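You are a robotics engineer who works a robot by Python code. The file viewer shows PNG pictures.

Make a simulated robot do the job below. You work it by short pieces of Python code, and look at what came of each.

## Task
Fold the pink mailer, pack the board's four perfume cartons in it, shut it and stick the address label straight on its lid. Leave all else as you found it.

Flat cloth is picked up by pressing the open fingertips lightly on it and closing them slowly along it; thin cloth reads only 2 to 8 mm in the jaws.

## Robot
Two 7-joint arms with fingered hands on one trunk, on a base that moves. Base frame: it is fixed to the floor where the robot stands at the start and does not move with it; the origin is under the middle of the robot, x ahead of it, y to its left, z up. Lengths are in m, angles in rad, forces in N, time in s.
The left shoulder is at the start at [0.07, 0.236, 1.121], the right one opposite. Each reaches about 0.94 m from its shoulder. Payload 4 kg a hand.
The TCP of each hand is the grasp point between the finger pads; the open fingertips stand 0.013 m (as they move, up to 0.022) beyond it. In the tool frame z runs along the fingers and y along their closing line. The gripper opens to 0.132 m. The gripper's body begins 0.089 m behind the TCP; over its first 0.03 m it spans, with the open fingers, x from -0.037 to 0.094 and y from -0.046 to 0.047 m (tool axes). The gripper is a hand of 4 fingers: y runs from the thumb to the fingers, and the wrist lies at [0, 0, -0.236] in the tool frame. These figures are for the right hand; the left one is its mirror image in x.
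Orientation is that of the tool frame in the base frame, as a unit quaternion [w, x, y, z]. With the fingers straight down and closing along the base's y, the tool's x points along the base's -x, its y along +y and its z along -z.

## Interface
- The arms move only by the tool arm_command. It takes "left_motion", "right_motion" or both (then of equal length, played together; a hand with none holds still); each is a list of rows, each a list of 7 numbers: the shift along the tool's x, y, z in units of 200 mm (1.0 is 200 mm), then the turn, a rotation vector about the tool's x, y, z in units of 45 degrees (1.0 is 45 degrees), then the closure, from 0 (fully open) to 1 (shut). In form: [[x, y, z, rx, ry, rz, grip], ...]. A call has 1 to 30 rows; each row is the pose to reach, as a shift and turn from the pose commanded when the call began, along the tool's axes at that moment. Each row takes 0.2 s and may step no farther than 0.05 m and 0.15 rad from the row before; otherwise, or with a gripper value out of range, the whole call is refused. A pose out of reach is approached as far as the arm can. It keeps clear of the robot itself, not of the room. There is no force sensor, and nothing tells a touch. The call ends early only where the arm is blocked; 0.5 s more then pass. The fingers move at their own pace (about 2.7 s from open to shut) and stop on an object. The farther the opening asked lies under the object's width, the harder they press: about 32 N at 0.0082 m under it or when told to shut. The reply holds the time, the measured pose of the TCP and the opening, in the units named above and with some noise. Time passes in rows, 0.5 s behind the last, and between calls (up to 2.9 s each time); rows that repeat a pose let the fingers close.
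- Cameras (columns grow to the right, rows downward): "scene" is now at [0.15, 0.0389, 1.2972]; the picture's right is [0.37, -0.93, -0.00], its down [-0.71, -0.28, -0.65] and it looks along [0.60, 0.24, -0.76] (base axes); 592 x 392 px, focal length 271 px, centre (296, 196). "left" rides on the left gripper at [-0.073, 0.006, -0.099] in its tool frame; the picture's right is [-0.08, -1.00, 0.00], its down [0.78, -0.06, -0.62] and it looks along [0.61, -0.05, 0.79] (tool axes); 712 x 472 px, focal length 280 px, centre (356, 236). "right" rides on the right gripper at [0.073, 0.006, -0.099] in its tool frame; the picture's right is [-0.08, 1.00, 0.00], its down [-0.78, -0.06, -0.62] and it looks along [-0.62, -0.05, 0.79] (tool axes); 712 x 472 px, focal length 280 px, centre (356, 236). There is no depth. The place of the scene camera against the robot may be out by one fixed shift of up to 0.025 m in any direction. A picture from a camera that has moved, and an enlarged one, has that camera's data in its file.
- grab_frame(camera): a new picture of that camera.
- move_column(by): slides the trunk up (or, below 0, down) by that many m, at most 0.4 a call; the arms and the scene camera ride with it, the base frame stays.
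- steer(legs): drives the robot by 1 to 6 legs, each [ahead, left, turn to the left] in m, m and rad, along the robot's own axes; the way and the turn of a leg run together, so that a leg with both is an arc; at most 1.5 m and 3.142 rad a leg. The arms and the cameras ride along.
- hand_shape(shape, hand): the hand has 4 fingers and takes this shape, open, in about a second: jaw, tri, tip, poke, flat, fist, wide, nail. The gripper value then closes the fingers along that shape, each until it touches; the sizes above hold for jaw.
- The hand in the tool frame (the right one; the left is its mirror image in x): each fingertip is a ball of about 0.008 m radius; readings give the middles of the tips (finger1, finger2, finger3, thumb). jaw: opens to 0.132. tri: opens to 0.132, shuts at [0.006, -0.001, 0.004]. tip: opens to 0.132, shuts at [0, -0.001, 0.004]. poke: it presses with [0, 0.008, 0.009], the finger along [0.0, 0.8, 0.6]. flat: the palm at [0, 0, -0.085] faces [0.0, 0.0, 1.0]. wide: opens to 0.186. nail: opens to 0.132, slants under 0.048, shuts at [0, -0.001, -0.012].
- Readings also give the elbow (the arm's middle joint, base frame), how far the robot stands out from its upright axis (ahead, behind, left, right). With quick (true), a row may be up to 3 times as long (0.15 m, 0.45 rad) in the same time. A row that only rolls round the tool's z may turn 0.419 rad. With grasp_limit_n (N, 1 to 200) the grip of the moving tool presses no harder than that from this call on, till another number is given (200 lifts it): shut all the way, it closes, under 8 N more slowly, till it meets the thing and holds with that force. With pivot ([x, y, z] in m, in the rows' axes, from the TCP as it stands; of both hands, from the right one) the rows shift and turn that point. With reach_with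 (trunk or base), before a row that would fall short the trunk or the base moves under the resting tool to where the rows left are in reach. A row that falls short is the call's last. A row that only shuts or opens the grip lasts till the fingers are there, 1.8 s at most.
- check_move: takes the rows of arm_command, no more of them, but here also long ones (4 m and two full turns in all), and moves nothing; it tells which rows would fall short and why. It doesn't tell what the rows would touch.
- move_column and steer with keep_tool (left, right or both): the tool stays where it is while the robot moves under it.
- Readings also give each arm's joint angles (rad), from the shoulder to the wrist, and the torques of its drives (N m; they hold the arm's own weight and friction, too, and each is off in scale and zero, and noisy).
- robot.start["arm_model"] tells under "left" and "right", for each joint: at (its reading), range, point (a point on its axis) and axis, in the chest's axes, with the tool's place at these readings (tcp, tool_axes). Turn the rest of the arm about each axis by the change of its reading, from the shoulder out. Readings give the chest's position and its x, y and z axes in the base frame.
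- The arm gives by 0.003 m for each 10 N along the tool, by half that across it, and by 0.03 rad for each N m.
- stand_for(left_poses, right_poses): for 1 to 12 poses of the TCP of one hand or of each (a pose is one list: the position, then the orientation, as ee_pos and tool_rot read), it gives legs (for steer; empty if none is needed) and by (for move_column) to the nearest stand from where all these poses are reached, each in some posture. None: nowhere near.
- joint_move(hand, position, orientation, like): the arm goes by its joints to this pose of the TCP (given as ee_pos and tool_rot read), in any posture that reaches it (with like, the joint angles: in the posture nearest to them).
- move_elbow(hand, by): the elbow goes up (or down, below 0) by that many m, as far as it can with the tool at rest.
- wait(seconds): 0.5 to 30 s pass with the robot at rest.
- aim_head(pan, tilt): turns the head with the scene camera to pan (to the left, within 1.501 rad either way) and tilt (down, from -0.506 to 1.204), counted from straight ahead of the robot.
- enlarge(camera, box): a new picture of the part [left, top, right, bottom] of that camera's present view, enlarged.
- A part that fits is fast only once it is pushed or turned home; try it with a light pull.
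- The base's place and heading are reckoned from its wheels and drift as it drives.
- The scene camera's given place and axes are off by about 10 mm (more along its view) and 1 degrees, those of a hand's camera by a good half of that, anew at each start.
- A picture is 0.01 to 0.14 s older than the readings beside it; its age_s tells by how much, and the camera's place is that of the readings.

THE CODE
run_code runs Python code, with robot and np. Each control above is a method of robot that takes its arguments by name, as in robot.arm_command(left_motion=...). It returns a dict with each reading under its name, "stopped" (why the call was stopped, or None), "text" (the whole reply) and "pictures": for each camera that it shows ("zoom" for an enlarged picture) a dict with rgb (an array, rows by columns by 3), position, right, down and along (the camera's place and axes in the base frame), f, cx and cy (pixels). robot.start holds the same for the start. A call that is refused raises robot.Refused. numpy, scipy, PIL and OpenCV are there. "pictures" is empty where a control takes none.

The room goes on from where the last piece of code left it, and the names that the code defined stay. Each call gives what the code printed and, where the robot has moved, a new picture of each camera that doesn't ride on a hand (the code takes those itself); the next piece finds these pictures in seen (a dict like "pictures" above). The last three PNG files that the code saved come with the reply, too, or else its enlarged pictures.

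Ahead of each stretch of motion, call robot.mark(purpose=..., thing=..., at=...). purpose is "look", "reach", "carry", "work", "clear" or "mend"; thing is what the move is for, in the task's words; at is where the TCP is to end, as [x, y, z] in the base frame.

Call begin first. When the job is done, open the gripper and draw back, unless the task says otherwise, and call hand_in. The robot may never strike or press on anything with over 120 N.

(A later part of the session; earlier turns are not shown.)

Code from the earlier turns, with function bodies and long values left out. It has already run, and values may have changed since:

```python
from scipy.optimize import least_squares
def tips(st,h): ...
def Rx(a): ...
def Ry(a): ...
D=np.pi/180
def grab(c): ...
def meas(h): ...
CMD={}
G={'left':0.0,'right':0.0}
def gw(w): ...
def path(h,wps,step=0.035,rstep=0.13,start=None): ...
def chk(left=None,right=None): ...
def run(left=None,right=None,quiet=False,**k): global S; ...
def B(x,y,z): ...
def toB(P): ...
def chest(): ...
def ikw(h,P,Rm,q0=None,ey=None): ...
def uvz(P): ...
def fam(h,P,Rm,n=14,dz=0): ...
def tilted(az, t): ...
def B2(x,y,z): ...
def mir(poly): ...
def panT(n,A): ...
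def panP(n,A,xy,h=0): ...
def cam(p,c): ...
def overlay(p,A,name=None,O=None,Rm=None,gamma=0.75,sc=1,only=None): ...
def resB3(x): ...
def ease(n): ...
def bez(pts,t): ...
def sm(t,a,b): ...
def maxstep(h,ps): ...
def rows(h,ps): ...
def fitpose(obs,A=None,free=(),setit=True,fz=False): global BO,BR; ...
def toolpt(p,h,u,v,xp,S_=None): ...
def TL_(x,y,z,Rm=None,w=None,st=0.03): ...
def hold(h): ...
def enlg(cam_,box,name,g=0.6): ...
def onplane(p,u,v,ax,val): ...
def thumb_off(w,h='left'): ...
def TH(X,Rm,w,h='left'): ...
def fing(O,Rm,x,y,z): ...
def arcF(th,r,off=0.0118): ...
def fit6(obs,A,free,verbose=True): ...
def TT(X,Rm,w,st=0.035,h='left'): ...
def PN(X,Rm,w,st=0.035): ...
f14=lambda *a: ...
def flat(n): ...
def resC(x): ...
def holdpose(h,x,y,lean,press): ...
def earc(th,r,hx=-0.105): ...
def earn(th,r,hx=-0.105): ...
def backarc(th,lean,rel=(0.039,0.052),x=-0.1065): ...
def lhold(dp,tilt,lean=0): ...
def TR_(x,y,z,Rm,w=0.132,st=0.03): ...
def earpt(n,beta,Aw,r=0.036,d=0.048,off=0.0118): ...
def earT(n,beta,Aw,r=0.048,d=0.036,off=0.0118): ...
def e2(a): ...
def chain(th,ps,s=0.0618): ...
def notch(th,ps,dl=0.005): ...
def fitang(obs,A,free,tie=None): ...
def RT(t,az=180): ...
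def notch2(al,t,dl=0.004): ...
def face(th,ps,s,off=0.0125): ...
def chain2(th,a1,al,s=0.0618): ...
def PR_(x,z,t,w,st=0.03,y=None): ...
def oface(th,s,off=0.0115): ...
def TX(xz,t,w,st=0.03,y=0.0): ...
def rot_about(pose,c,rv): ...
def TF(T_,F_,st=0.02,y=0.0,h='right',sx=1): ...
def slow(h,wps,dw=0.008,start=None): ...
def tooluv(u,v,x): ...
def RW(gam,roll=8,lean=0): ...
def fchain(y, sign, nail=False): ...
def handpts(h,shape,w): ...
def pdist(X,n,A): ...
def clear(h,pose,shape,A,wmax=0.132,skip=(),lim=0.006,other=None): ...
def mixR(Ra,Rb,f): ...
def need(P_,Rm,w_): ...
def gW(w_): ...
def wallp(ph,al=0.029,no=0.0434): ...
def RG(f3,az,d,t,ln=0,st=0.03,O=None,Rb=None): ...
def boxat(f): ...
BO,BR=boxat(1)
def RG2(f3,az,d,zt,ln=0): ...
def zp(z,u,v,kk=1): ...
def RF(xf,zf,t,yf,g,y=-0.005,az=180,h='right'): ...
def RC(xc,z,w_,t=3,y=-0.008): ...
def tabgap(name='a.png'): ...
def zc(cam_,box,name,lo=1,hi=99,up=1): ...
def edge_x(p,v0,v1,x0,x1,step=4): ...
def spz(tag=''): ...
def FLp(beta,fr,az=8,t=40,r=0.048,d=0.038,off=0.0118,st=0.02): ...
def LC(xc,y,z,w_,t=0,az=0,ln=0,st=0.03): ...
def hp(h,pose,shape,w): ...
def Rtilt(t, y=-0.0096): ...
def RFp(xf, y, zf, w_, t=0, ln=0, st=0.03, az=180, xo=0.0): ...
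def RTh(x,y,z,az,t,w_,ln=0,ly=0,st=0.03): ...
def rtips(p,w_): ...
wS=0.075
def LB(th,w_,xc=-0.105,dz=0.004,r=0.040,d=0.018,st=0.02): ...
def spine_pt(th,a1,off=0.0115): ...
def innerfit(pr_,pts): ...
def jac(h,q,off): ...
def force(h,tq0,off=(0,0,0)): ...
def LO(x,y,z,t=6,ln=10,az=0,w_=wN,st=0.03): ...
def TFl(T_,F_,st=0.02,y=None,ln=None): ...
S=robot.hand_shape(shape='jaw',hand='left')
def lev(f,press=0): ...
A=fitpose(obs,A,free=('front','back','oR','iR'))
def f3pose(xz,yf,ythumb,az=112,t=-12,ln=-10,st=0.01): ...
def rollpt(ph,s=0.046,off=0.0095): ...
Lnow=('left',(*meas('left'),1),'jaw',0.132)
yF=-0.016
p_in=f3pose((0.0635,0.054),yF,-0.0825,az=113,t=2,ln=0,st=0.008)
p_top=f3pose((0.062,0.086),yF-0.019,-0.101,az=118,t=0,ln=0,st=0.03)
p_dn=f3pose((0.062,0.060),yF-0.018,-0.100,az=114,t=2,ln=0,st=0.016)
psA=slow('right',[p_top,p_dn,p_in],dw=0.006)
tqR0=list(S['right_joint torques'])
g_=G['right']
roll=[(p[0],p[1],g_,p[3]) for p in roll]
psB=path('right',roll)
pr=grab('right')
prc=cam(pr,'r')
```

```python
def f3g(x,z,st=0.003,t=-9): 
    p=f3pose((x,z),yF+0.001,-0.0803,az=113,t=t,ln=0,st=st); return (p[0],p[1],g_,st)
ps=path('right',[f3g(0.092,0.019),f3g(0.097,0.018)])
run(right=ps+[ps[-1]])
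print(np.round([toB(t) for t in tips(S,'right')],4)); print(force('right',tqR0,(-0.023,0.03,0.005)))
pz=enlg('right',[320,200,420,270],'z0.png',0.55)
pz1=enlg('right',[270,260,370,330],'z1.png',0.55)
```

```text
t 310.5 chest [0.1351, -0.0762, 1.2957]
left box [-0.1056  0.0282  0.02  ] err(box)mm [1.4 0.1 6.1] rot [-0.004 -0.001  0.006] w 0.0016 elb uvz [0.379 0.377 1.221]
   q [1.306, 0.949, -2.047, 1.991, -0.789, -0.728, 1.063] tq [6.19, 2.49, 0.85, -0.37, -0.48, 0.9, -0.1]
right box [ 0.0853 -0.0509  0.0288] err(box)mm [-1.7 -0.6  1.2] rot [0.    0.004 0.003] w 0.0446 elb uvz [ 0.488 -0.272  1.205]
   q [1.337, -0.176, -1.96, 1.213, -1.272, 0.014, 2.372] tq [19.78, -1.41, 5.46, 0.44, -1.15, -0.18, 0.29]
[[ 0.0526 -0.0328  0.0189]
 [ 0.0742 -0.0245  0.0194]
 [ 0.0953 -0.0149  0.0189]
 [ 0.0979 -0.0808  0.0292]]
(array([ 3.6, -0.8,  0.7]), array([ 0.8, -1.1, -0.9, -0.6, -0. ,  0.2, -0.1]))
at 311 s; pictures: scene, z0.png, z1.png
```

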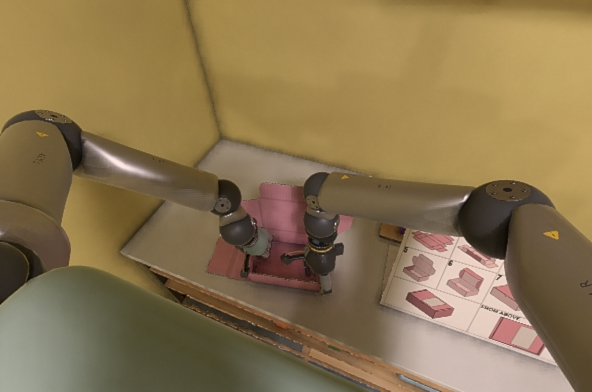

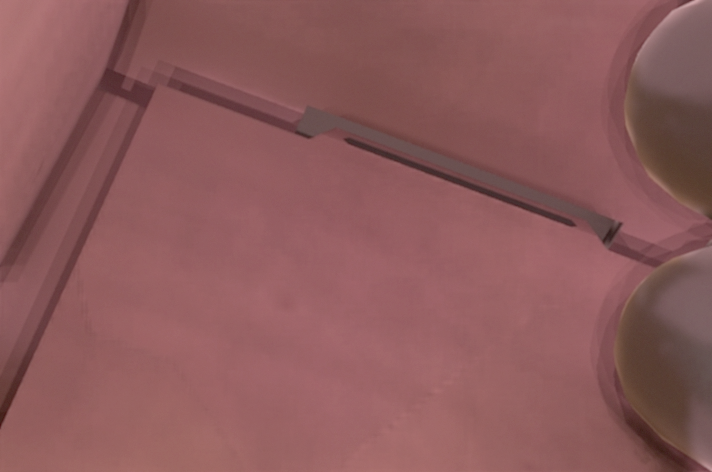

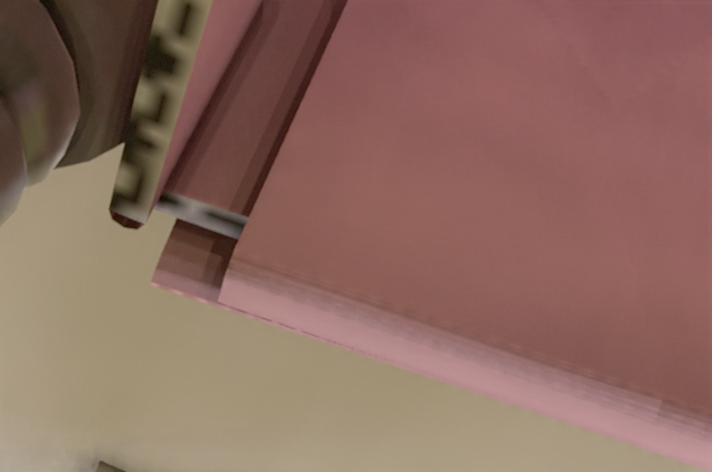

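```python
pzc=cam(pz,'r')
print(onplane(pzc,307,106,2,0),onplane(pzc,620,222,2,0),onplane(cam(pz1,'r'),125,215,2,0.0605),toB(pzc['position']))
def RG3(f3,az,d,t,ln=0,st=0.02):
    Rm=BR@Rx(ln*D)@tilted(az,t); w_=d-0.0185
    return (B(*f3)-Rm@np.array([-0.023,w_/2+0.008,0.005]),Rm,gw(w_),st)
wp=[RG3((0.094,-0.016,0.020),124,0.067,-6),RG3((0.094,-0.014,0.022),136,0.067,-2),RG3((0.094,-0.002,0.024),150,0.056,4,1,0.012),RG3((0.094,0.016,0.027),165,0.045,10,3,0.012),RG3((0.094,0.030,0.030),180,0.036,15,5,0.012)]
psP=slow('right',wp,dw=0.006)
Ab=dict(A,front=86,oR=89,sR=57,iR=123)
for p in psP: print(clear('right',p,'jaw',Ab,other=Lnow,skip=('iR',)))
print(rtips(psP[-1],0.0175).tolist())
```

```text
[ 0.0996 -0.051   0.    ] [ 0.0993 -0.0225  0.    ] [ 0.1062 -0.0733  0.0605] [ 0.0087 -0.0643  0.1299]
[('front', 'th2', -1), ('eFR', 'th2', 0), ('oR', 'th2', 2)]
[('front', 'th2', 2), ('eFR', 'f3_2', 3), ('oR', 'th2', 3)]
[('front', 'th2', 5), ('eFR', 'f3_2', 3), ('oR', 'th2', 3)]
[('eFR', 'f3_2', 3)]
[('eFR', 'f3_2', 3)]
[('eFR', 'f3_2', 3)]
[('eFR', 'f3_2', 4), ('eBR', 'f3_2', 5)]
[('eBR', 'f3_2', 3)]
[('eBR', 'f3_2', 3)]
[('eBR', 'f3_2', 3)]
[('eBR', 'f3_2', 3)]
[('eBR', 'f3_2', 3)]
[('eFR', 'f1_2', 3), ('eBR', 'f3_2', 3)]
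[[0.094, -0.0158, 0.026], [0.094, 0.0071, 0.028], [0.094, 0.03, 0.03], [0.129, 0.0078, 0.0197]]
at 311 s; pictures: none, as the robot has not moved
```

```python
Af=dict(A,front=87,back=89,oR=90,sR=75,iR=105,lid=-3)
def Kpose(az,ly,zf,yth=-0.056,xth=0.1025,zth=0.0715,xf=0.0935):
    def mk(x):
        t,w_=x; Rm=BR@Ry(ly*D)@tilted(az,t); return (TH(B(xth,yth,zth),Rm,w_,'right'),Rm,gw(w_))
    def f(x):
        p=mk(x); f3=toB(p[0]+p[1]@np.array([-0.023,x[1]/2+0.008,0.005])); return [f3[0]-xf,f3[2]-zf]
    s=least_squares(f,[-18,0.06],x_scale=[10,0.02]); return mk(s.x),s.x
q=S['right_joint angles']
for zf in (0.048,0.042,0.036):
  for ly in (0,8,16):
    for az in (110,114,118,124):
        p,x=Kpose(az,ly,zf)
        if x[1]>0.11: continue
        P,Rr,N=handpts('right','jaw',x[1]); X=toB(p[0]+P@p[1].T)
        dl=min((pdist(X,n,Af)-Rr).min() for n in ('lid','tuck','fR','back'))
        idx=[i for i,n in enumerate(N) if n.startswith('f3')]; idx=[i for i in idx if X[i,2]>zf+0.011]
        dw=min((pdist(X[idx],n,Af)-Rr[idx]).min() for n in ('iR','sR'))
        print(zf,ly,az,'t %.0f w %.3f'%tuple(x),'Yf %.3f'%rtips(p,x[1])[2][1],'lid %.0f link %.1f'%(dl*1000,dw*1000))
```

```text
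0.048 0 110 t -14 w 0.074 Yf 0.036 lid 6 link -0.9
0.048 0 114 t -17 w 0.059 Yf 0.021 lid 5 link 0.4
0.048 0 118 t -20 w 0.048 Yf 0.010 lid 1 link 2.1
0.048 0 124 t -24 w 0.037 Yf -0.002 lid -5 link 4.4
0.048 8 110 t -16 w 0.065 Yf 0.027 lid 4 link -2.9
0.048 8 114 t -20 w 0.051 Yf 0.013 lid 3 link -1.2
0.048 8 118 t -23 w 0.042 Yf 0.004 lid -4 link 0.8
0.048 8 124 t -28 w 0.032 Yf -0.006 lid -11 link 3.5
0.048 16 110 t -19 w 0.055 Yf 0.017 lid 8 link -4.6
0.048 16 114 t -23 w 0.044 Yf 0.005 lid 1 link -2.4
0.048 16 118 t -27 w 0.036 Yf -0.003 lid -6 link -0.3
0.048 16 124 t -32 w 0.027 Yf -0.012 lid -19 link 2.7
0.042 0 110 t -18 w 0.076 Yf 0.036 lid -6 link -1.1
0.042 0 114 t -21 w 0.061 Yf 0.021 lid -12 link 0.7
0.042 0 118 t -24 w 0.051 Yf 0.010 lid -17 link 2.5
0.042 0 124 t -29 w 0.040 Yf -0.002 lid -26 link 5.2
0.042 8 110 t -21 w 0.065 Yf 0.025 lid -9 link -2.6
0.042 8 114 t -25 w 0.052 Yf 0.011 lid -17 link -0.5
0.042 8 118 t -29 w 0.043 Yf 0.002 lid -25 link 1.6
0.042 8 124 t -34 w 0.034 Yf -0.008 lid -35 link 4.4
0.042 16 110 t -25 w 0.053 Yf 0.013 lid -10 link -3.8
0.042 16 114 t -29 w 0.043 Yf 0.002 lid -19 link -1.3
0.042 16 118 t -34 w 0.036 Yf -0.006 lid -31 link 1.0
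0.042 16 124 t -40 w 0.028 Yf -0.014 lid -42 link 6.5
0.036 0 110 t -21 w 0.078 Yf 0.036 lid -20 link -0.8
0.036 0 114 t -25 w 0.063 Yf 0.021 lid -28 link 1.0
0.036 0 118 t -29 w 0.053 Yf 0.010 lid -35 link 2.9
0.036 0 124 t -34 w 0.043 Yf -0.002 lid -45 link 5.6
0.036 8 110 t -25 w 0.065 Yf 0.022 lid -24 link -2.1
0.036 8 114 t -30 w 0.053 Yf 0.009 lid -34 link 0.1
0.036 8 118 t -34 w 0.045 Yf 0.001 lid -42 link 2.2
0.036 8 124 t -40 w 0.036 Yf -0.009 lid -45 link 7.9
0.036 16 110 t -31 w 0.052 Yf 0.008 lid -28 link -2.7
0.036 16 114 t -36 w 0.043 Yf -0.002 lid -36 link -0.2
0.036 16 118 t -41 w 0.036 Yf -0.009 lid -40 link 3.9
0.036 16 124 t -48 w 0.030 Yf -0.017 lid -42 link 7.9
at 311 s; pictures: none, as the robot has not moved
```

```python
def F3(xz,yf,az,t,ln,yt=-0.0805,st=0.012): return f3pose(xz,yf,yt,az=az,t=t,ln=ln,st=st)
wp=[F3((0.078,0.026),-0.013,113,-8,-1),F3((0.066,0.041),-0.008,112,-3,-2),F3((0.066,0.060),0.004,110,5,-4),F3((0.080,0.069),0.014,108,9,-5),F3((0.090,0.066),0.017,107,8,-6,st=0.008),
    F3((0.0925,0.057),0.017,107,4,-6,st=0.005),F3((0.0955,0.050),0.017,107,0,-6,st=0.004)]
ps=slow('right',wp,dw=0.008)
for p in wp: print(rtips(p,(1-p[2])*0.132).tolist(),round((1-p[2])*0.132,3),clear('right',p[:3],'jaw',Af,other=Lnow,skip=('iR',)))
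pK,x=Kpose(114.5,0,0.048)
chk(right=ps+path('right',[pK],start=ps[-1]))
```

```text
[[0.0357, -0.031, 0.0253], [0.0568, -0.022, 0.0256], [0.078, -0.013, 0.026], [0.0815, -0.0805, 0.036]] 0.046 [('front', 'th2', -3)]
[[0.0234, -0.0252, 0.0395], [0.0447, -0.0166, 0.0403], [0.066, -0.008, 0.041], [0.0703, -0.0805, 0.0458]] 0.051 [('front', 'th2', -4)]
[[0.0229, -0.0117, 0.057], [0.0444, -0.0039, 0.0585], [0.066, 0.004, 0.06], [0.0727, -0.0805, 0.0543]] 0.063 [('front', 'th2', -4)]
[[0.0364, -0.0002, 0.0652], [0.0582, 0.0069, 0.0671], [0.08, 0.014, 0.069], [0.0877, -0.0805, 0.0561]] 0.074 [('front', 'th2', -4)]
[[0.0463, 0.0036, 0.0614], [0.0681, 0.0103, 0.0637], [0.09, 0.017, 0.066], [0.097, -0.0805, 0.0543]] 0.077 [('front', 'th2', -4), ('eFR', 'th2', 1), ('oR', 'th2', 5), ('sR', 'f3_2', 3)]
[[0.0488, 0.0036, 0.0524], [0.0706, 0.0103, 0.0547], [0.0925, 0.017, 0.057], [0.0988, -0.0805, 0.052]] 0.077 [('front', 'th2', -4), ('eFR', 'th2', 0), ('eBR', 'f3_2', 5), ('oR', 'th2', 3), ('sR', 'f3_2', 1)]
[[0.0518, 0.0036, 0.0454], [0.0736, 0.0103, 0.0477], [0.0955, 0.017, 0.05], [0.1011, -0.0805, 0.0516]] 0.076 [('front', 'th2', -4), ('eFR', 'th2', -1), ('eBR', 'f3_2', 1), ('oR', 'th2', 2), ('sR', 'f3_2', 0)]
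every row is in reach
right fingertips at the last pose, as now bent (base frame): [[0.509, 0.205, 0.804], [0.529, 0.193, 0.804], [0.548, 0.181, 0.803], [0.498, 0.142, 0.823]]
at 311 s; pictures: scene
```

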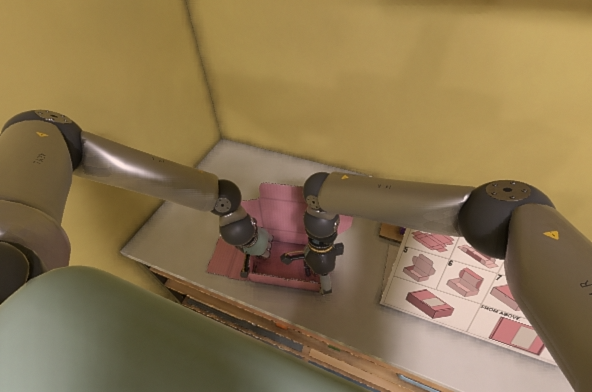

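```python
dK=0.0765+0.0185
wp2=wp[:3]+[RG((0.080,0.0165,0.069),108,dK,9,-5,0.012),RG((0.090,0.017,0.066),107,dK,8,-6,0.008),RG((0.0925,0.017,0.057),107,dK,4,-6,0.005),RG((0.0955,0.017,0.050),107,dK,0,-6,0.004)]
ps=slow('right',wp2,dw=0.008)
robot.mark(purpose='work',thing='pink mailer: hold right inner wall high so the thumb can press the spine',at=[float(x) for x in ps[-1][0]])
i0=[i for i,p in enumerate(ps) if np.allclose(p[0],wp2[3][0])][0]+1
run(right=ps[:i0],quiet=True); tqR0=list(S['right_joint torques']); e0R=(meas('right')[0]-CMD['right'][0])@BR
print('free err',np.round(e0R*1000,1))
run(right=ps[i0:])
print(np.round([toB(t) for t in tips(S,'right')],4)); print(force('right',tqR0,(-0.023,0.046,0.005)))
pr=grab('right'); prc=cam(pr,'r'); overlay(prc,dict(A,sR=60,iR=120,front=88),'r.png',sc=1.5,only=['front','back','base','oR','sR','iR','fR'])
pz=enlg('right',[290,170,470,330],'z0.png',0.55)
```

```text
free err [-1.4  0.6 -0.2]
t 314.3 chest [0.1313, -0.0788, 1.2948]
left box [-0.1056  0.0282  0.02  ] err(box)mm [1.4 0.1 6.1] rot [-0.001 -0.004  0.005] w 0.0016 elb uvz [0.379 0.373 1.222]
   q [1.309, 0.948, -2.044, 1.99, -0.796, -0.723, 1.066] tq [5.66, 3.14, 0.28, 0.63, -0.82, 1.19, -0.14]
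right box [ 0.0772 -0.0333  0.0686] err(box)mm [-9.4  0.6 14.5] rot [0.058 0.017 0.018] w 0.0765 elb uvz [ 0.496 -0.276  1.231]
   q [1.422, -0.157, -1.925, 1.41, -1.299, -0.168, 2.634] tq [10.09, 6.24, -4.24, -1.48, -2.45, 0.17, 0.59]
[[ 0.0415  0.0033  0.0628]
 [ 0.0637  0.0109  0.0643]
 [ 0.0841  0.0202  0.0692]
 [ 0.0915 -0.0799  0.0635]]
(array([ 10.9,   5.8, -30.9]), array([ 0.1, -0.7, -0.7,  0.8,  0. , -0.2,  0.1]))
at 314 s; pictures: scene, r.png, z0.png
```

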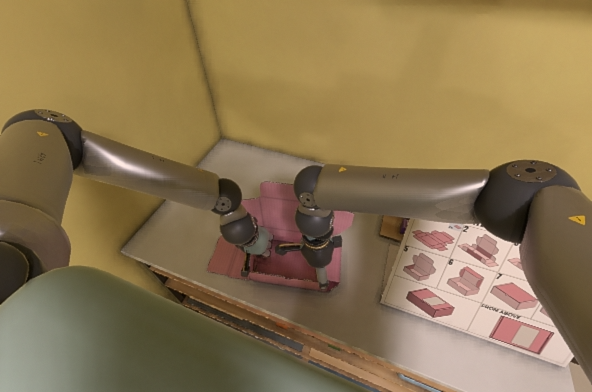

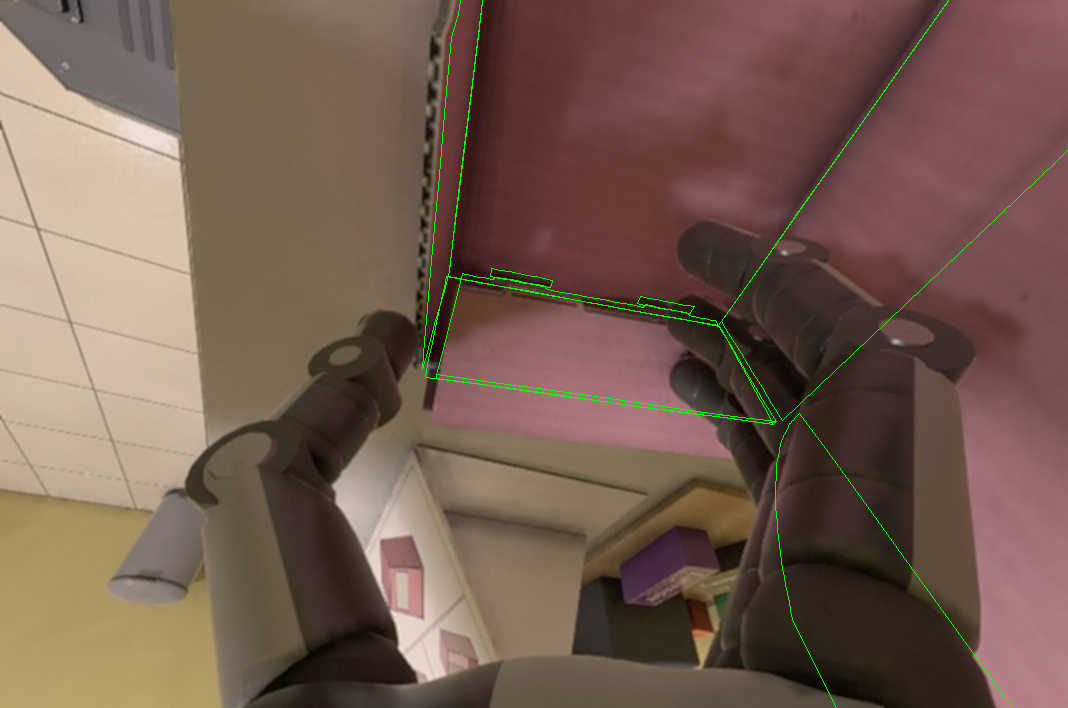

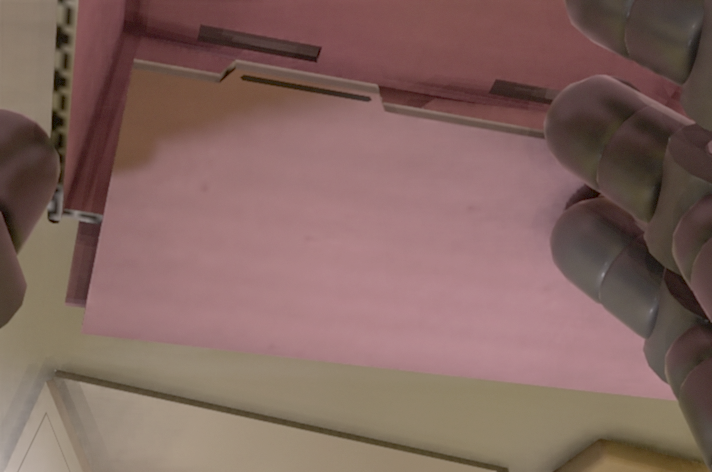

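```python
pzc=cam(pz,'r')
obs=[('iFR',pzc,135,67),(('iR',(0.176,-0.0657)),pzc,86,333),(('oR',(0.170,-0.0697)),pzc,68,302),('wFR',pzc,56,218),(('base',(0.0993,-0.0508)),pzc,200,25),(('base',(0.0993,-0.0225)),pzc,321,46),(('base',(0.0993,0.0225)),pzc,494,80)]
A2=fitpose(obs,dict(A,oR=70,sR=50,iR=70),free=('front','oR','iR'),setit=False)
print(np.round(panP('iR',A2,[(0.176,0),(0.2402,0)]),4),np.round(panP('oR',A2,[(0.170,0)]),4))
overlay(prc,A2,'r.png',sc=1.5,only=['front','back','base','oR','sR','iR','fR'])
```

```text
pose uvz [0.543 0.046 0.753] yaw rel table 12.1 shift(box) [-0.8 -0.5 -0. ] {'front': 86.6, 'oR': 59.0, 'iR': 77.9} res mm [0.4 1.3 1.5 0.3 0.3 0.3 0.9]
[[0.1379 0.     0.059 ]
 [0.0741 0.     0.0513]] [[0.1398 0.     0.0534]]
at 314 s; pictures: r.png
```

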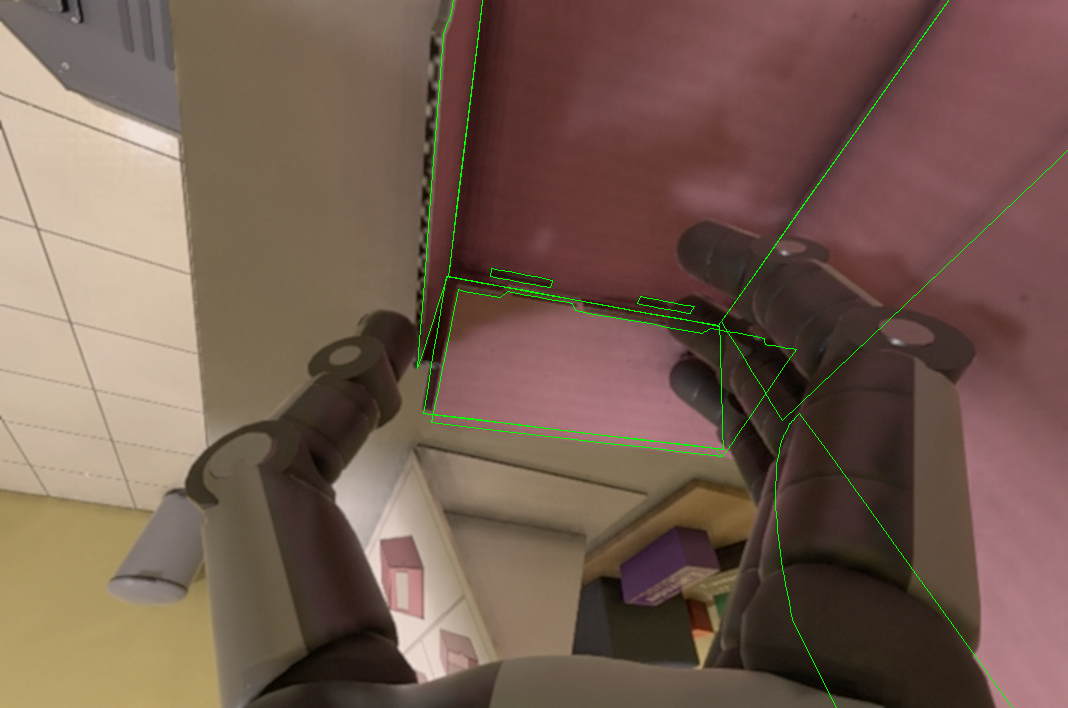

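```python
robot.mark(purpose='mend',thing='pink mailer: draw the right inner wall back in',at=[float(x) for x in RG((0.070,0.017,0.060),107,dK,4,-6)[0]])
ps=path('right',[RG((0.084,0.0175,0.058),107,dK,3,-6,0.007),RG((0.071,0.0175,0.061),107,dK,5,-6,0.005)])
run(right=ps)
print(np.round([toB(t) for t in tips(S,'right')],4)); print(force('right',tqR0,(-0.023,0.046,0.005)))
pr=grab('right'); prc=cam(pr,'r'); overlay(prc,dict(A2,oR=68,iR=66),'r.png',sc=1.5,only=['front','back','base','oR','sR','iR','fR'])
```

```text
t 315.8 chest [0.1341, -0.0775, 1.2925]
left box [-0.1055  0.0283  0.0199] err(box)mm [1.5 0.2 6. ] rot [-0.005 -0.003  0.006] w 0.0016 elb uvz [0.377 0.377 1.225]
   q [1.311, 0.953, -2.046, 1.995, -0.798, -0.724, 1.068] tq [5.72, 2.47, 1.21, 0.43, -0.24, 1.04, -0.14]
right box [ 0.0631 -0.0344  0.0653] err(box)mm [ 0.5 -0.7  4.2] rot [ 0.017 -0.013 -0.009] w 0.0725 elb uvz [ 0.489 -0.269  1.228]
   q [1.408, -0.197, -1.929, 1.405, -1.3, -0.218, 2.69] tq [15.76, -2.14, 7.23, 1.1, 1.06, 0.04, 0.05]
[[ 0.0296 -0.0003  0.0604]
 [ 0.0512  0.0053  0.0635]
 [ 0.0713  0.0193  0.0658]
 [ 0.0767 -0.0783  0.0581]]
(array([-2.9,  3.3, -9.9]), array([-0.6, -0.3,  0.1,  0.1,  0. , -0.1,  0.1]))
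at 316 s; pictures: scene, r.png
```

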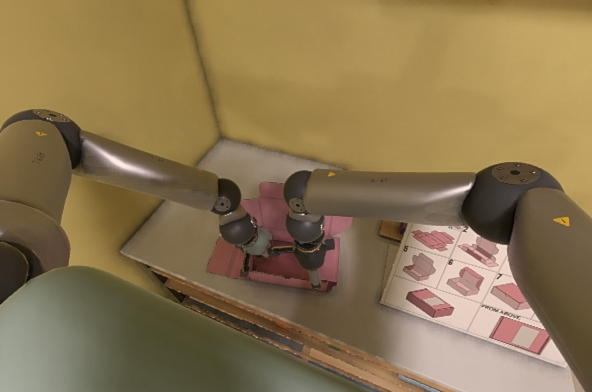

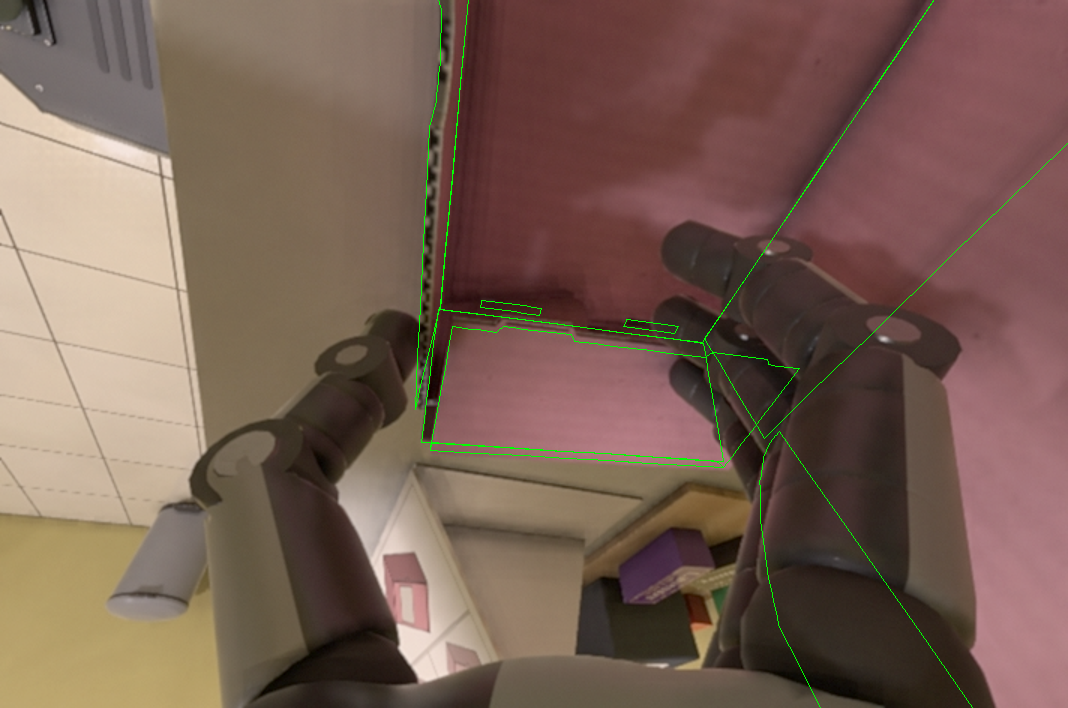

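```python
print(np.round(S['right_fingertips'],4))
gK=G['right']
def RK(x,z,t,ln,az=107,y=0.0175,st=0.007):
    p=RG((x,y,z),az,dK,t,ln,st); return (p[0],p[1],gK,st)
wp=[RK(0.062,0.054,3,-5),RK(0.0605,0.046,0,-4),RK(0.064,0.038,-3,-3),RK(0.073,0.032,-5,-2),RK(0.085,0.029,-6,-2,106),RK(0.095,0.029,-6,-2,105.5,st=0.005)]
ps=path('right',wp)
robot.mark(purpose='work',thing='pink mailer: roll the right inner wall down',at=[float(x) for x in ps[-1][0]])
i0=[i for i,p in enumerate(ps) if np.allclose(p[0],wp[2][0])][0]+1
run(right=ps[:i0],quiet=True); F_=force('right',tqR0,(-0.023,0.046,0.005))[0]; print(F_,np.round(toB(tips(S,'right')[2]),4))
if np.linalg.norm(F_)<14: run(right=ps[i0:])
print(np.round([toB(t) for t in tips(S,'right')],4)); print(force('right',tqR0,(-0.023,0.046,0.005)))
pr=grab('right'); prc=cam(pr,'r'); overlay(prc,dict(A,sR=60,iR=120,front=88,oR=90),'r.png',sc=1.5,only=['front','back','base','oR','sR','iR','fR'])
pz=enlg('right',[290,170,470,330],'z0.png',0.55)
```

```text
[[ 0.0228  0.0419  0.0051]
 [ 0.0003  0.0412  0.0046]
 [-0.023   0.0489  0.0056]
 [ 0.0002 -0.0464  0.004 ]]
[  1.2   0.7 -36. ] [0.0591 0.0246 0.0603]
[[ 0.0167  0.0094  0.0534]
 [ 0.0387  0.016   0.0553]
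 [ 0.0591  0.0246  0.0603]
 [ 0.065  -0.0759  0.0568]]
(array([  1.2,   0.7, -36. ]), array([ 0. , -1.5, -0.8,  0.3,  0. , -0.2,  0.2]))
at 317 s; pictures: scene, r.png, z0.png
```

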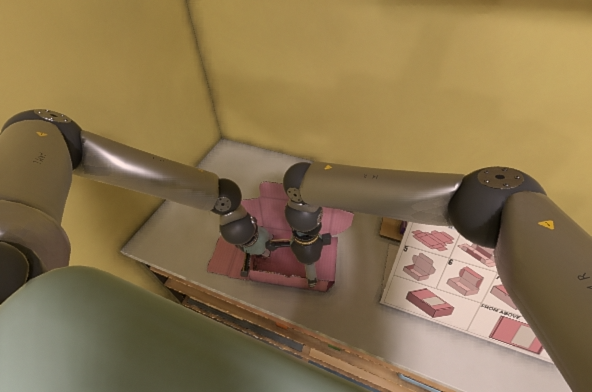

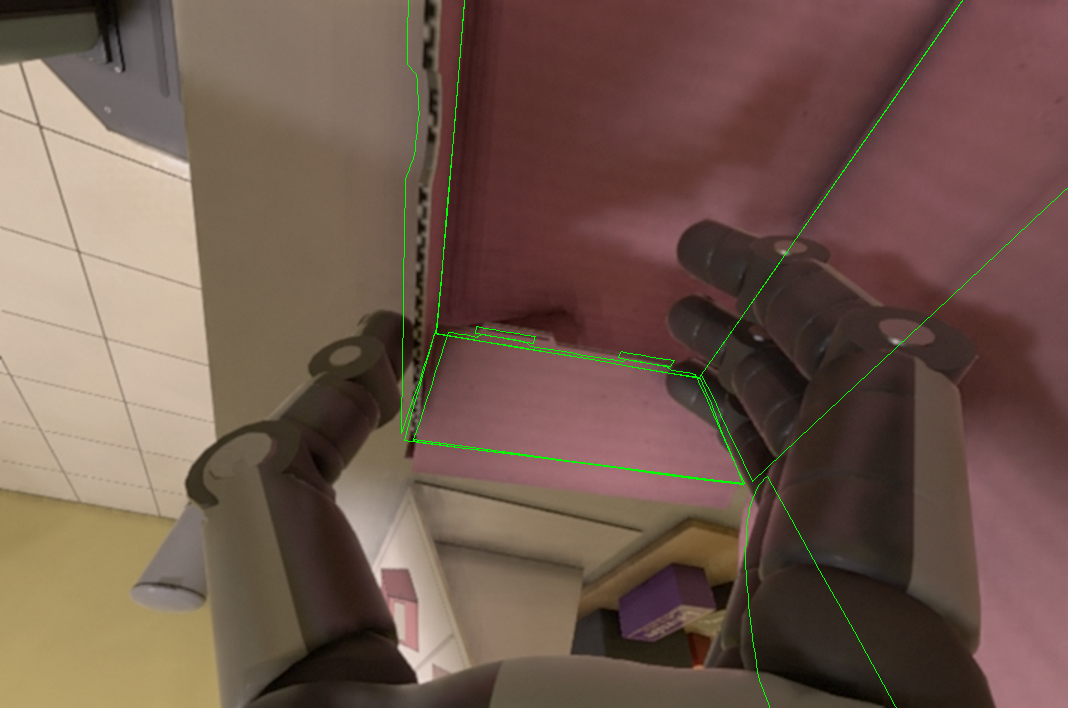

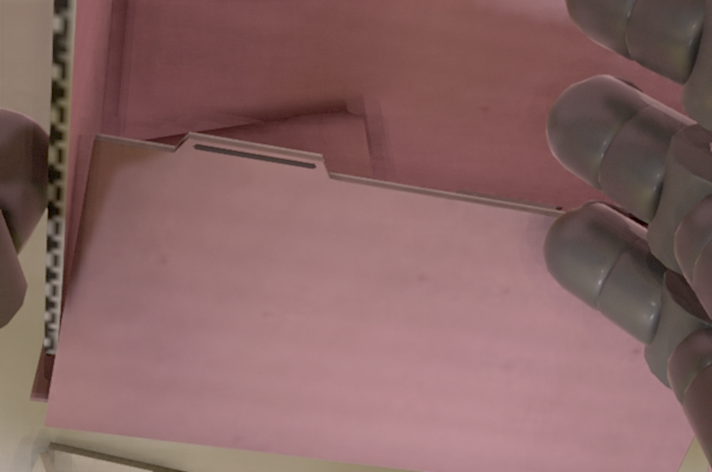

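```python
Aop=dict(A,front=72,oR=55,sR=50,iR=62,eFR=85,eBR=80,back=89)
Pm,Rmm=meas('right'); P0,R0=CMD['right']
rs=RTh(0.168,-0.034,0.056,240,-12,wS,st=0.02)
robot.mark(purpose='mend',thing='pink mailer: re-take the open right side',at=[float(x) for x in rs[0]])
up=(Pm+BR@np.array([0.004,-0.004,0.036]),BR@tilted(112,0),gw(0.085),0.03)
mid=(B(0.105,-0.05,0.112),BR@tilted(176,-3),gw(0.08),0.03)
psr=path('right',[up,mid,RTh(0.174,-0.038,0.105,225,-7,wS,st=0.03),RTh(0.172,-0.038,0.082,239,-11,wS,st=0.025),rs],rstep=0.148)
print(len(psr),[c for c in [clear('right',p,'jaw',Aop,other=Lnow) for p in psr[2:]] if c])
run(right=psr)
tqR0=list(S['right_joint torques'])
pr=grab('right'); prc=cam(pr,'r'); overlay(prc,Aop,'r.png',sc=1.5,only=['front','back','base','oR','sR','iR','fR','eFR'])
pl=grab('left'); plc=cam(pl,'l'); overlay(plc,Aop,'l.png',sc=1.5,only=['front','back','base','oL','iL','fL'])
```

```text
20 []
t 321.6 chest [0.1361, -0.0777, 1.2951]
left box [-0.1054  0.0284  0.0198] err(box)mm [1.6 0.3 5.9] rot [-0.005 -0.002  0.004] w 0.0017 elb uvz [0.377 0.379 1.223]
   q [1.307, 0.953, -2.046, 1.995, -0.792, -0.726, 1.065] tq [6.08, 2.52, 0.86, 0.21, -0.38, 1.07, -0.18]
right box [ 0.1444 -0.074   0.0499] err(box)mm [ 0.2  1.3 -0. ] rot [ 0.005 -0.003 -0.005] w 0.0746 elb uvz [ 0.504 -0.296  1.29 ]
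   q [1.613, -0.117, -2.246, 1.796, -1.025, -0.278, 0.632] tq [17.77, -0.01, 5.59, 1.2, -0.35, -0.12, 0.35]
at 322 s; pictures: scene, r.png, l.png
```

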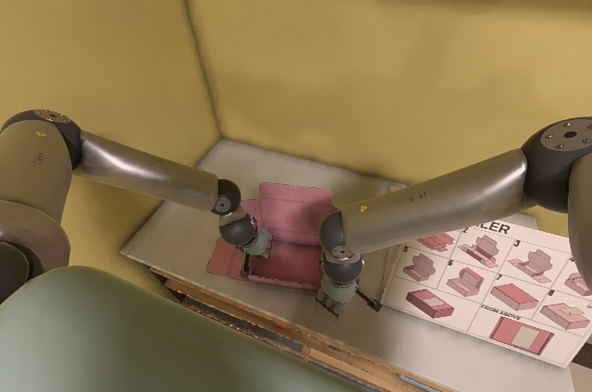

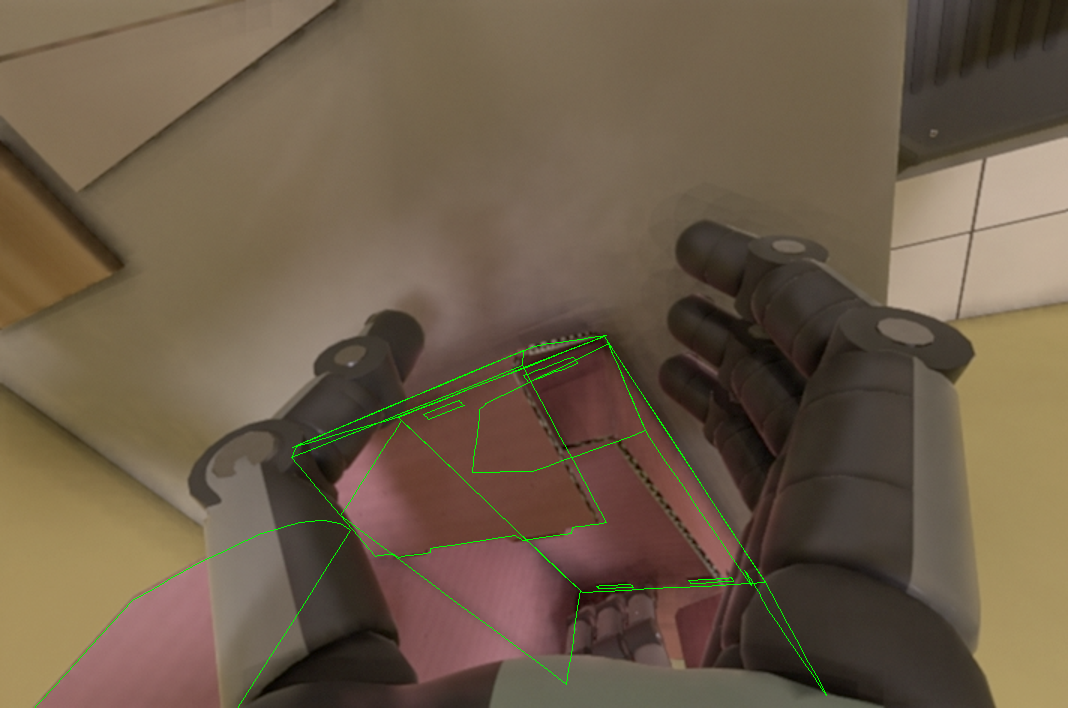

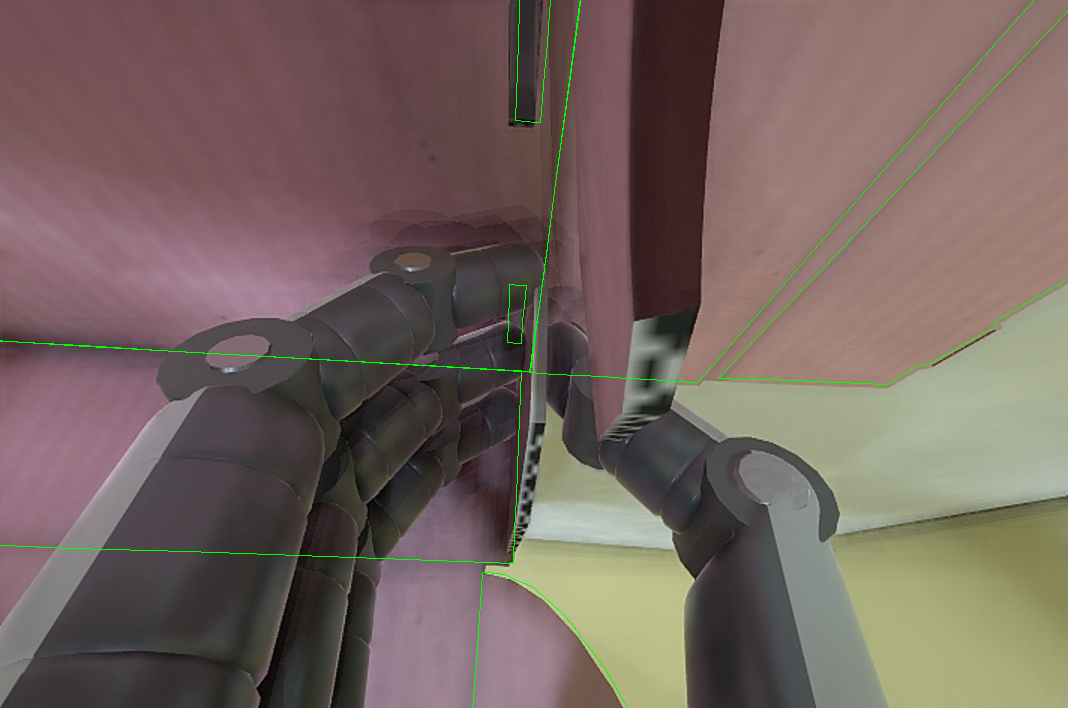

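```python
yT=-0.0115
wp=[RTh(0.164,-0.022,0.053,240,-12,wS,st=0.008),RTh(0.159,yT,0.051,240,-12,wS,st=0.006)]
for th,a1 in ((62,42),(70,44),(78,46),(84,48)):
    x,z=spine_pt(th,a1); wp.append(RTh(x+0.001,yT,z-0.001,240,-12,wS,st=0.009))
ps=path('right',wp)
robot.mark(purpose='work',thing='pink mailer: right side wall up, front wall in',at=[float(x) for x in ps[-1][0]])
run(right=ps)
print(np.round([toB(t) for t in tips(S,'right')],4)); print(force('right',tqR0,(0,-0.048,0.004)))
A.update(front=89,oR=84,sR=52,iR=70,eFR=90,eBR=90,back=89)
pr=grab('right'); prc=cam(pr,'r'); overlay(prc,A,'r.png',sc=1.5,only=['front','back','base','oR','sR','iR','fR'])
pz=enlg('right',[300,130,460,300],'z0.png',0.55)
```

```text
t 324.1 chest [0.136, -0.0777, 1.2954]
left box [-0.1054  0.0284  0.0198] err(box)mm [1.6 0.3 5.9] rot [-0.005 -0.003  0.006] w 0.0017 elb uvz [0.379 0.374 1.224]
   q [1.307, 0.951, -2.046, 1.993, -0.792, -0.726, 1.065] tq [6.03, 1.98, 1.08, -0.02, -0.41, 0.95, -0.17]
right box [ 0.0973 -0.0534  0.0629] err(box)mm [-0.5 -0.5 -0.4] rot [ 0.005 -0.003 -0.005] w 0.0759 elb uvz [ 0.497 -0.269  1.277]
   q [1.576, -0.195, -2.149, 1.653, -1.115, -0.22, 0.593] tq [17.3, -0.58, 7.21, 0.0, -0.13, -0.39, 0.3]
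[[ 0.0942 -0.1015  0.0489]
 [ 0.0748 -0.091   0.0482]
 [ 0.0558 -0.0788  0.0481]
 [ 0.1209 -0.0123  0.0694]]
(array([-1.5,  1.2,  0.3]), array([-1. , -0.1,  0.8, -0.8, -0.2,  0.1,  0. ]))
at 324 s; pictures: scene, r.png, z0.png
```

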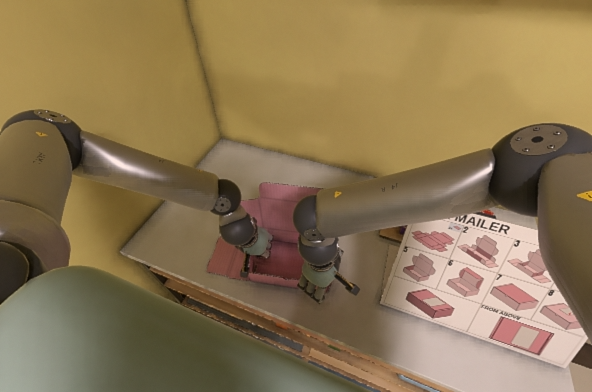

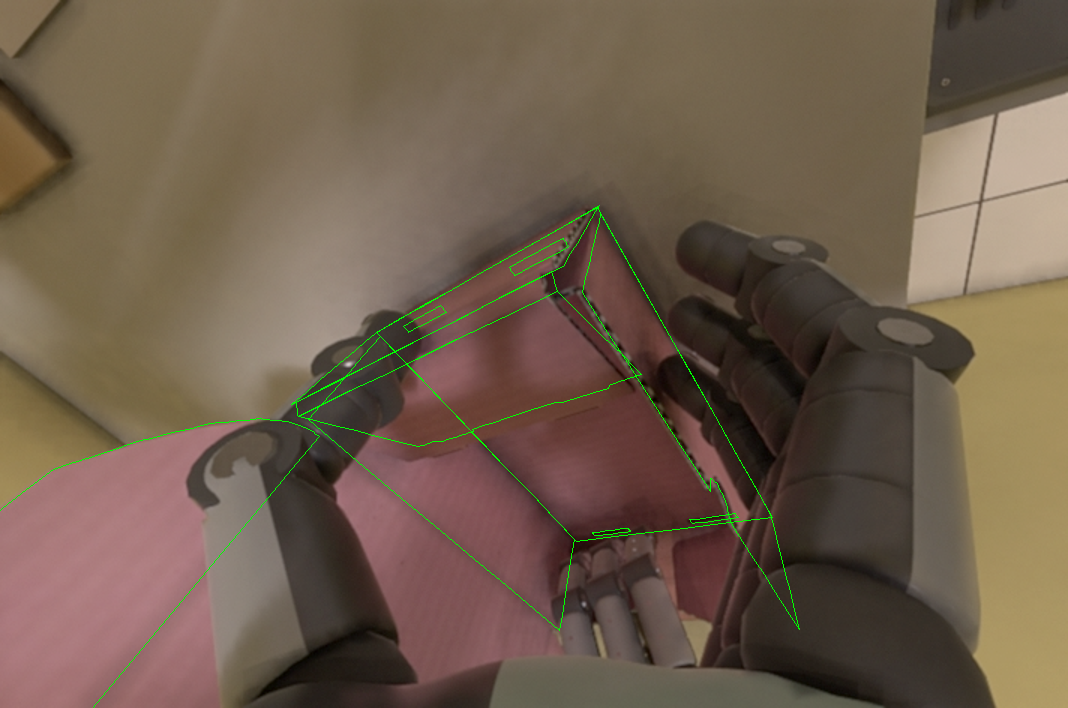

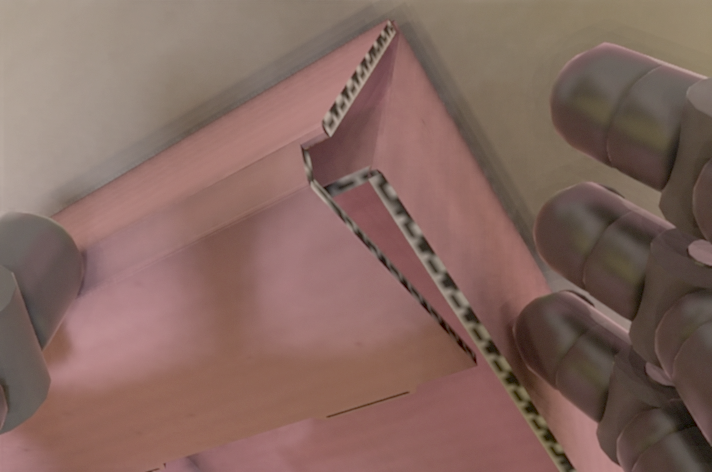

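```python
wp=[RTh(0.1145,yT,0.0715,240,-12,wS,st=0.005),RTh(0.108,yT,0.073,240,-12,wS,st=0.004),RTh(0.1025,yT,0.0715,240,-12,wS,st=0.003),RTh(0.1005,yT-0.002,0.057,240,-12,wS,st=0.004)]
ps=path('right',wp)
robot.mark(purpose='work',thing='pink mailer: press the right spine down',at=[float(x) for x in ps[-1][0]])
run(right=ps+[ps[-1]])
print(np.round([toB(t) for t in tips(S,'right')],4)); print(force('right',tqR0,(0,-0.048,0.004)))
A.update(oR=90,sR=88,iR=68)
pr=grab('right'); prc=cam(pr,'r'); overlay(prc,A,'r.png',sc=1.5,only=['front','back','base','oR','sR','iR','fR'])
pz=enlg('right',[230,110,430,270],'z0.png',0.55)
```

```text
t 326.8 chest [0.1319, -0.0789, 1.2958]
left box [-0.1055  0.0284  0.0199] err(box)mm [1.5 0.2 6. ] rot [-0.002 -0.001  0.006] w 0.0017 elb uvz [0.377 0.375 1.225]
   q [1.304, 0.948, -2.047, 1.983, -0.785, -0.723, 1.059] tq [6.01, 2.97, 0.76, 0.61, -0.57, 1.27, -0.11]
right box [ 0.0764 -0.0537  0.0597] err(box)mm [-0.2  1.2  8.8] rot [ 0.049 -0.028 -0.014] w 0.0752 elb uvz [ 0.488 -0.252  1.258]
   q [1.503, -0.25, -2.1, 1.583, -1.208, -0.291, 0.609] tq [9.86, -0.33, 3.18, 0.27, 1.98, 0.81, 0.03]
[[ 0.0733 -0.1011  0.0436]
 [ 0.054  -0.0903  0.0428]
 [ 0.0354 -0.0787  0.043 ]
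 [ 0.1022 -0.0106  0.0703]]
(array([ -3.5,   4.8, -22.8]), array([-0.9, -0.1,  0.6, -0.5, -0.2,  0. , -0.1]))
at 327 s; pictures: scene, r.png, z0.png
```

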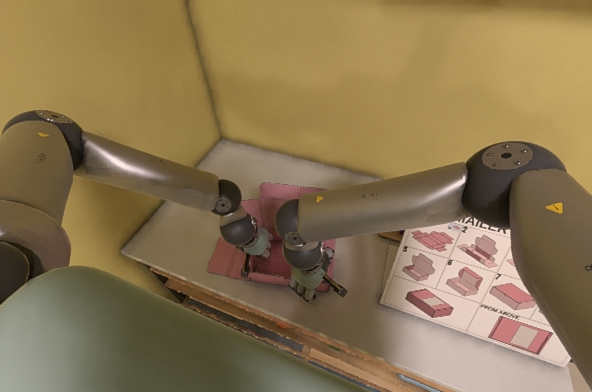

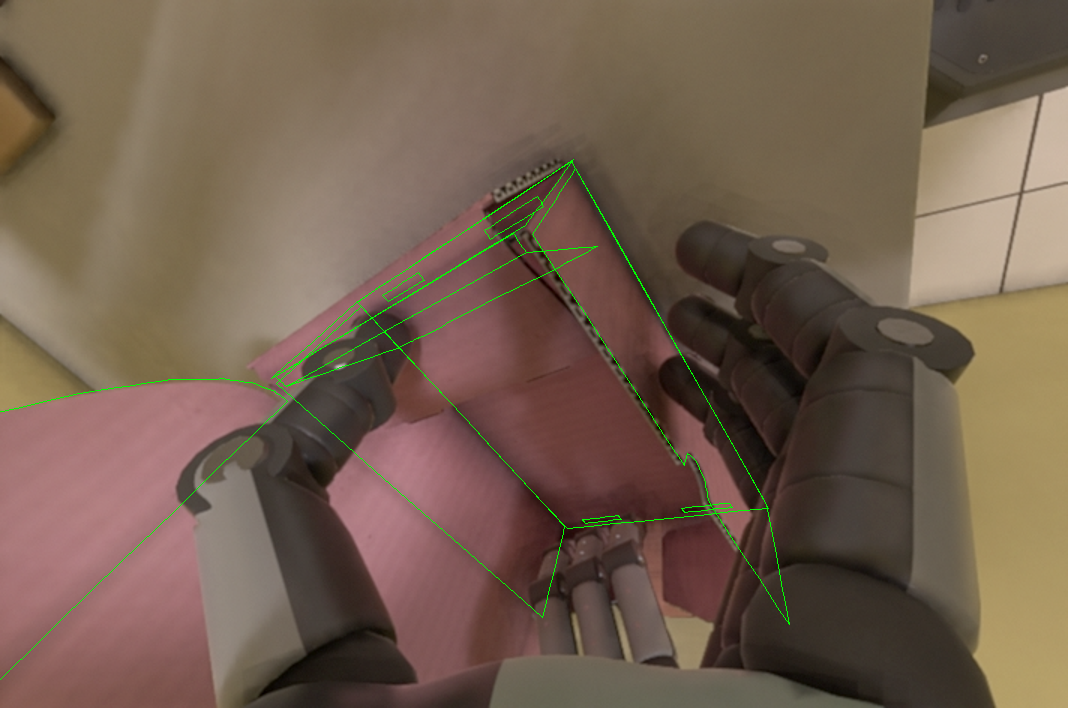

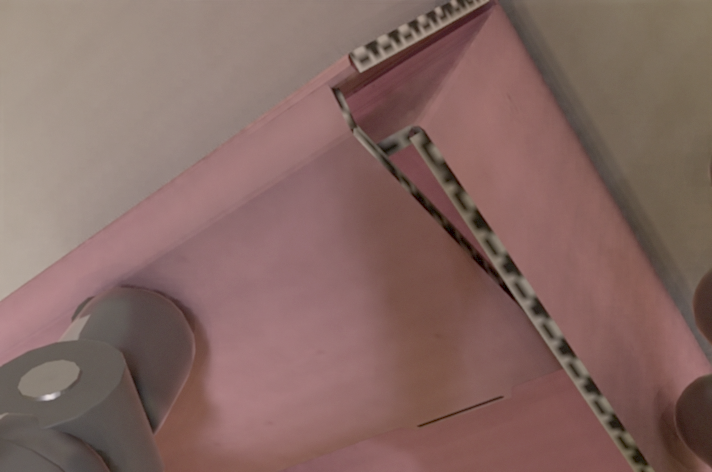

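```python
def midP(n,A,xy):
    # mid-plane hinges: same chain, shifted down by half a board
    return panP(n,A,xy)[0]+np.array([0,0,-0.0015])
pzc=cam(pz,'r')
for nm,(u,v),Y in (('outer top',(355,62),-0.0697),('outer crease',(338,91),-0.0657),('inner crease',(356,131),-0.0657),('inner edge',(450,229),-0.0645),('inner edge2',(512,296),-0.0635),('front top',(418,134),-0.0687),('tab',(503,397),-0.0465),('tab2',(419,426),-0.0265)):
    print(nm,np.round(onplane(pzc,u,v,1,Y),4))
print(toB(pzc['position']))
```

```text
outer top [ 0.1179 -0.0697  0.0672]
outer crease [ 0.1163 -0.0657  0.0674]
inner crease [ 0.1115 -0.0657  0.0694]
inner edge [ 0.0925 -0.0645  0.0615]
inner edge2 [ 0.0765 -0.0635  0.0554]
front top [ 0.106  -0.0687  0.0619]
tab [ 0.0549 -0.0465  0.0475]
tab2 [ 0.0545 -0.0265  0.0468]
[ 0.1253 -0.1176  0.1596]
at 327 s; pictures: none, as the robot has not moved
```

```python
wp=[RTh(0.106,yT,0.072,240,-12,wS,st=0.009),RTh(0.125,yT-0.001,0.080,240,-12,wS,st=0.012),RTh(0.150,yT-0.001,0.074,240,-12,wS,st=0.014),RTh(0.154,yT,0.060,240,-12,wS,st=0.012)]
ps=path('right',wp)
robot.mark(purpose='mend',thing='pink mailer: thumb back outside the right wall',at=[float(x) for x in ps[-1][0]])
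run(right=ps)
print(np.round([toB(t) for t in tips(S,'right')],4)); print(force('right',tqR0,(0,-0.048,0.004)))
pr=grab('right'); prc=cam(pr,'r'); overlay(prc,dict(A,oR=70,sR=50,iR=66),'r.png',sc=1.5,only=['front','back','base','oR','sR','iR','fR'])
```

```text
t 328.9 chest [0.1349, -0.0787, 1.2953]
left box [-0.1055  0.0285  0.0198] err(box)mm [1.5 0.4 5.9] rot [-0.005 -0.002  0.004] w 0.0017 elb uvz [0.379 0.377 1.226]
   q [1.306, 0.951, -2.047, 1.99, -0.789, -0.726, 1.061] tq [6.17, 2.57, 0.7, -0.18, -0.31, 0.91, -0.17]
right box [ 0.1295 -0.0563  0.0537] err(box)mm [-0.6 -3.4 -0.2] rot [ 0.003 -0.003 -0.005] w 0.075 elb uvz [ 0.507 -0.309  1.261]
   q [1.517, -0.079, -2.115, 1.696, -1.147, -0.305, 0.524] tq [18.31, -1.01, 6.95, 0.85, -0.52, -0.31, 0.26]
[[ 0.1264 -0.1045  0.0398]
 [ 0.107  -0.0939  0.0391]
 [ 0.0883 -0.0824  0.0391]
 [ 0.1532 -0.016   0.0606]]
(array([-0.8, -0.1,  3.1]), array([-0.5, -0.6,  0.3, -0.4, -0.2,  0. , -0.1]))
at 329 s; pictures: scene, r.png
```

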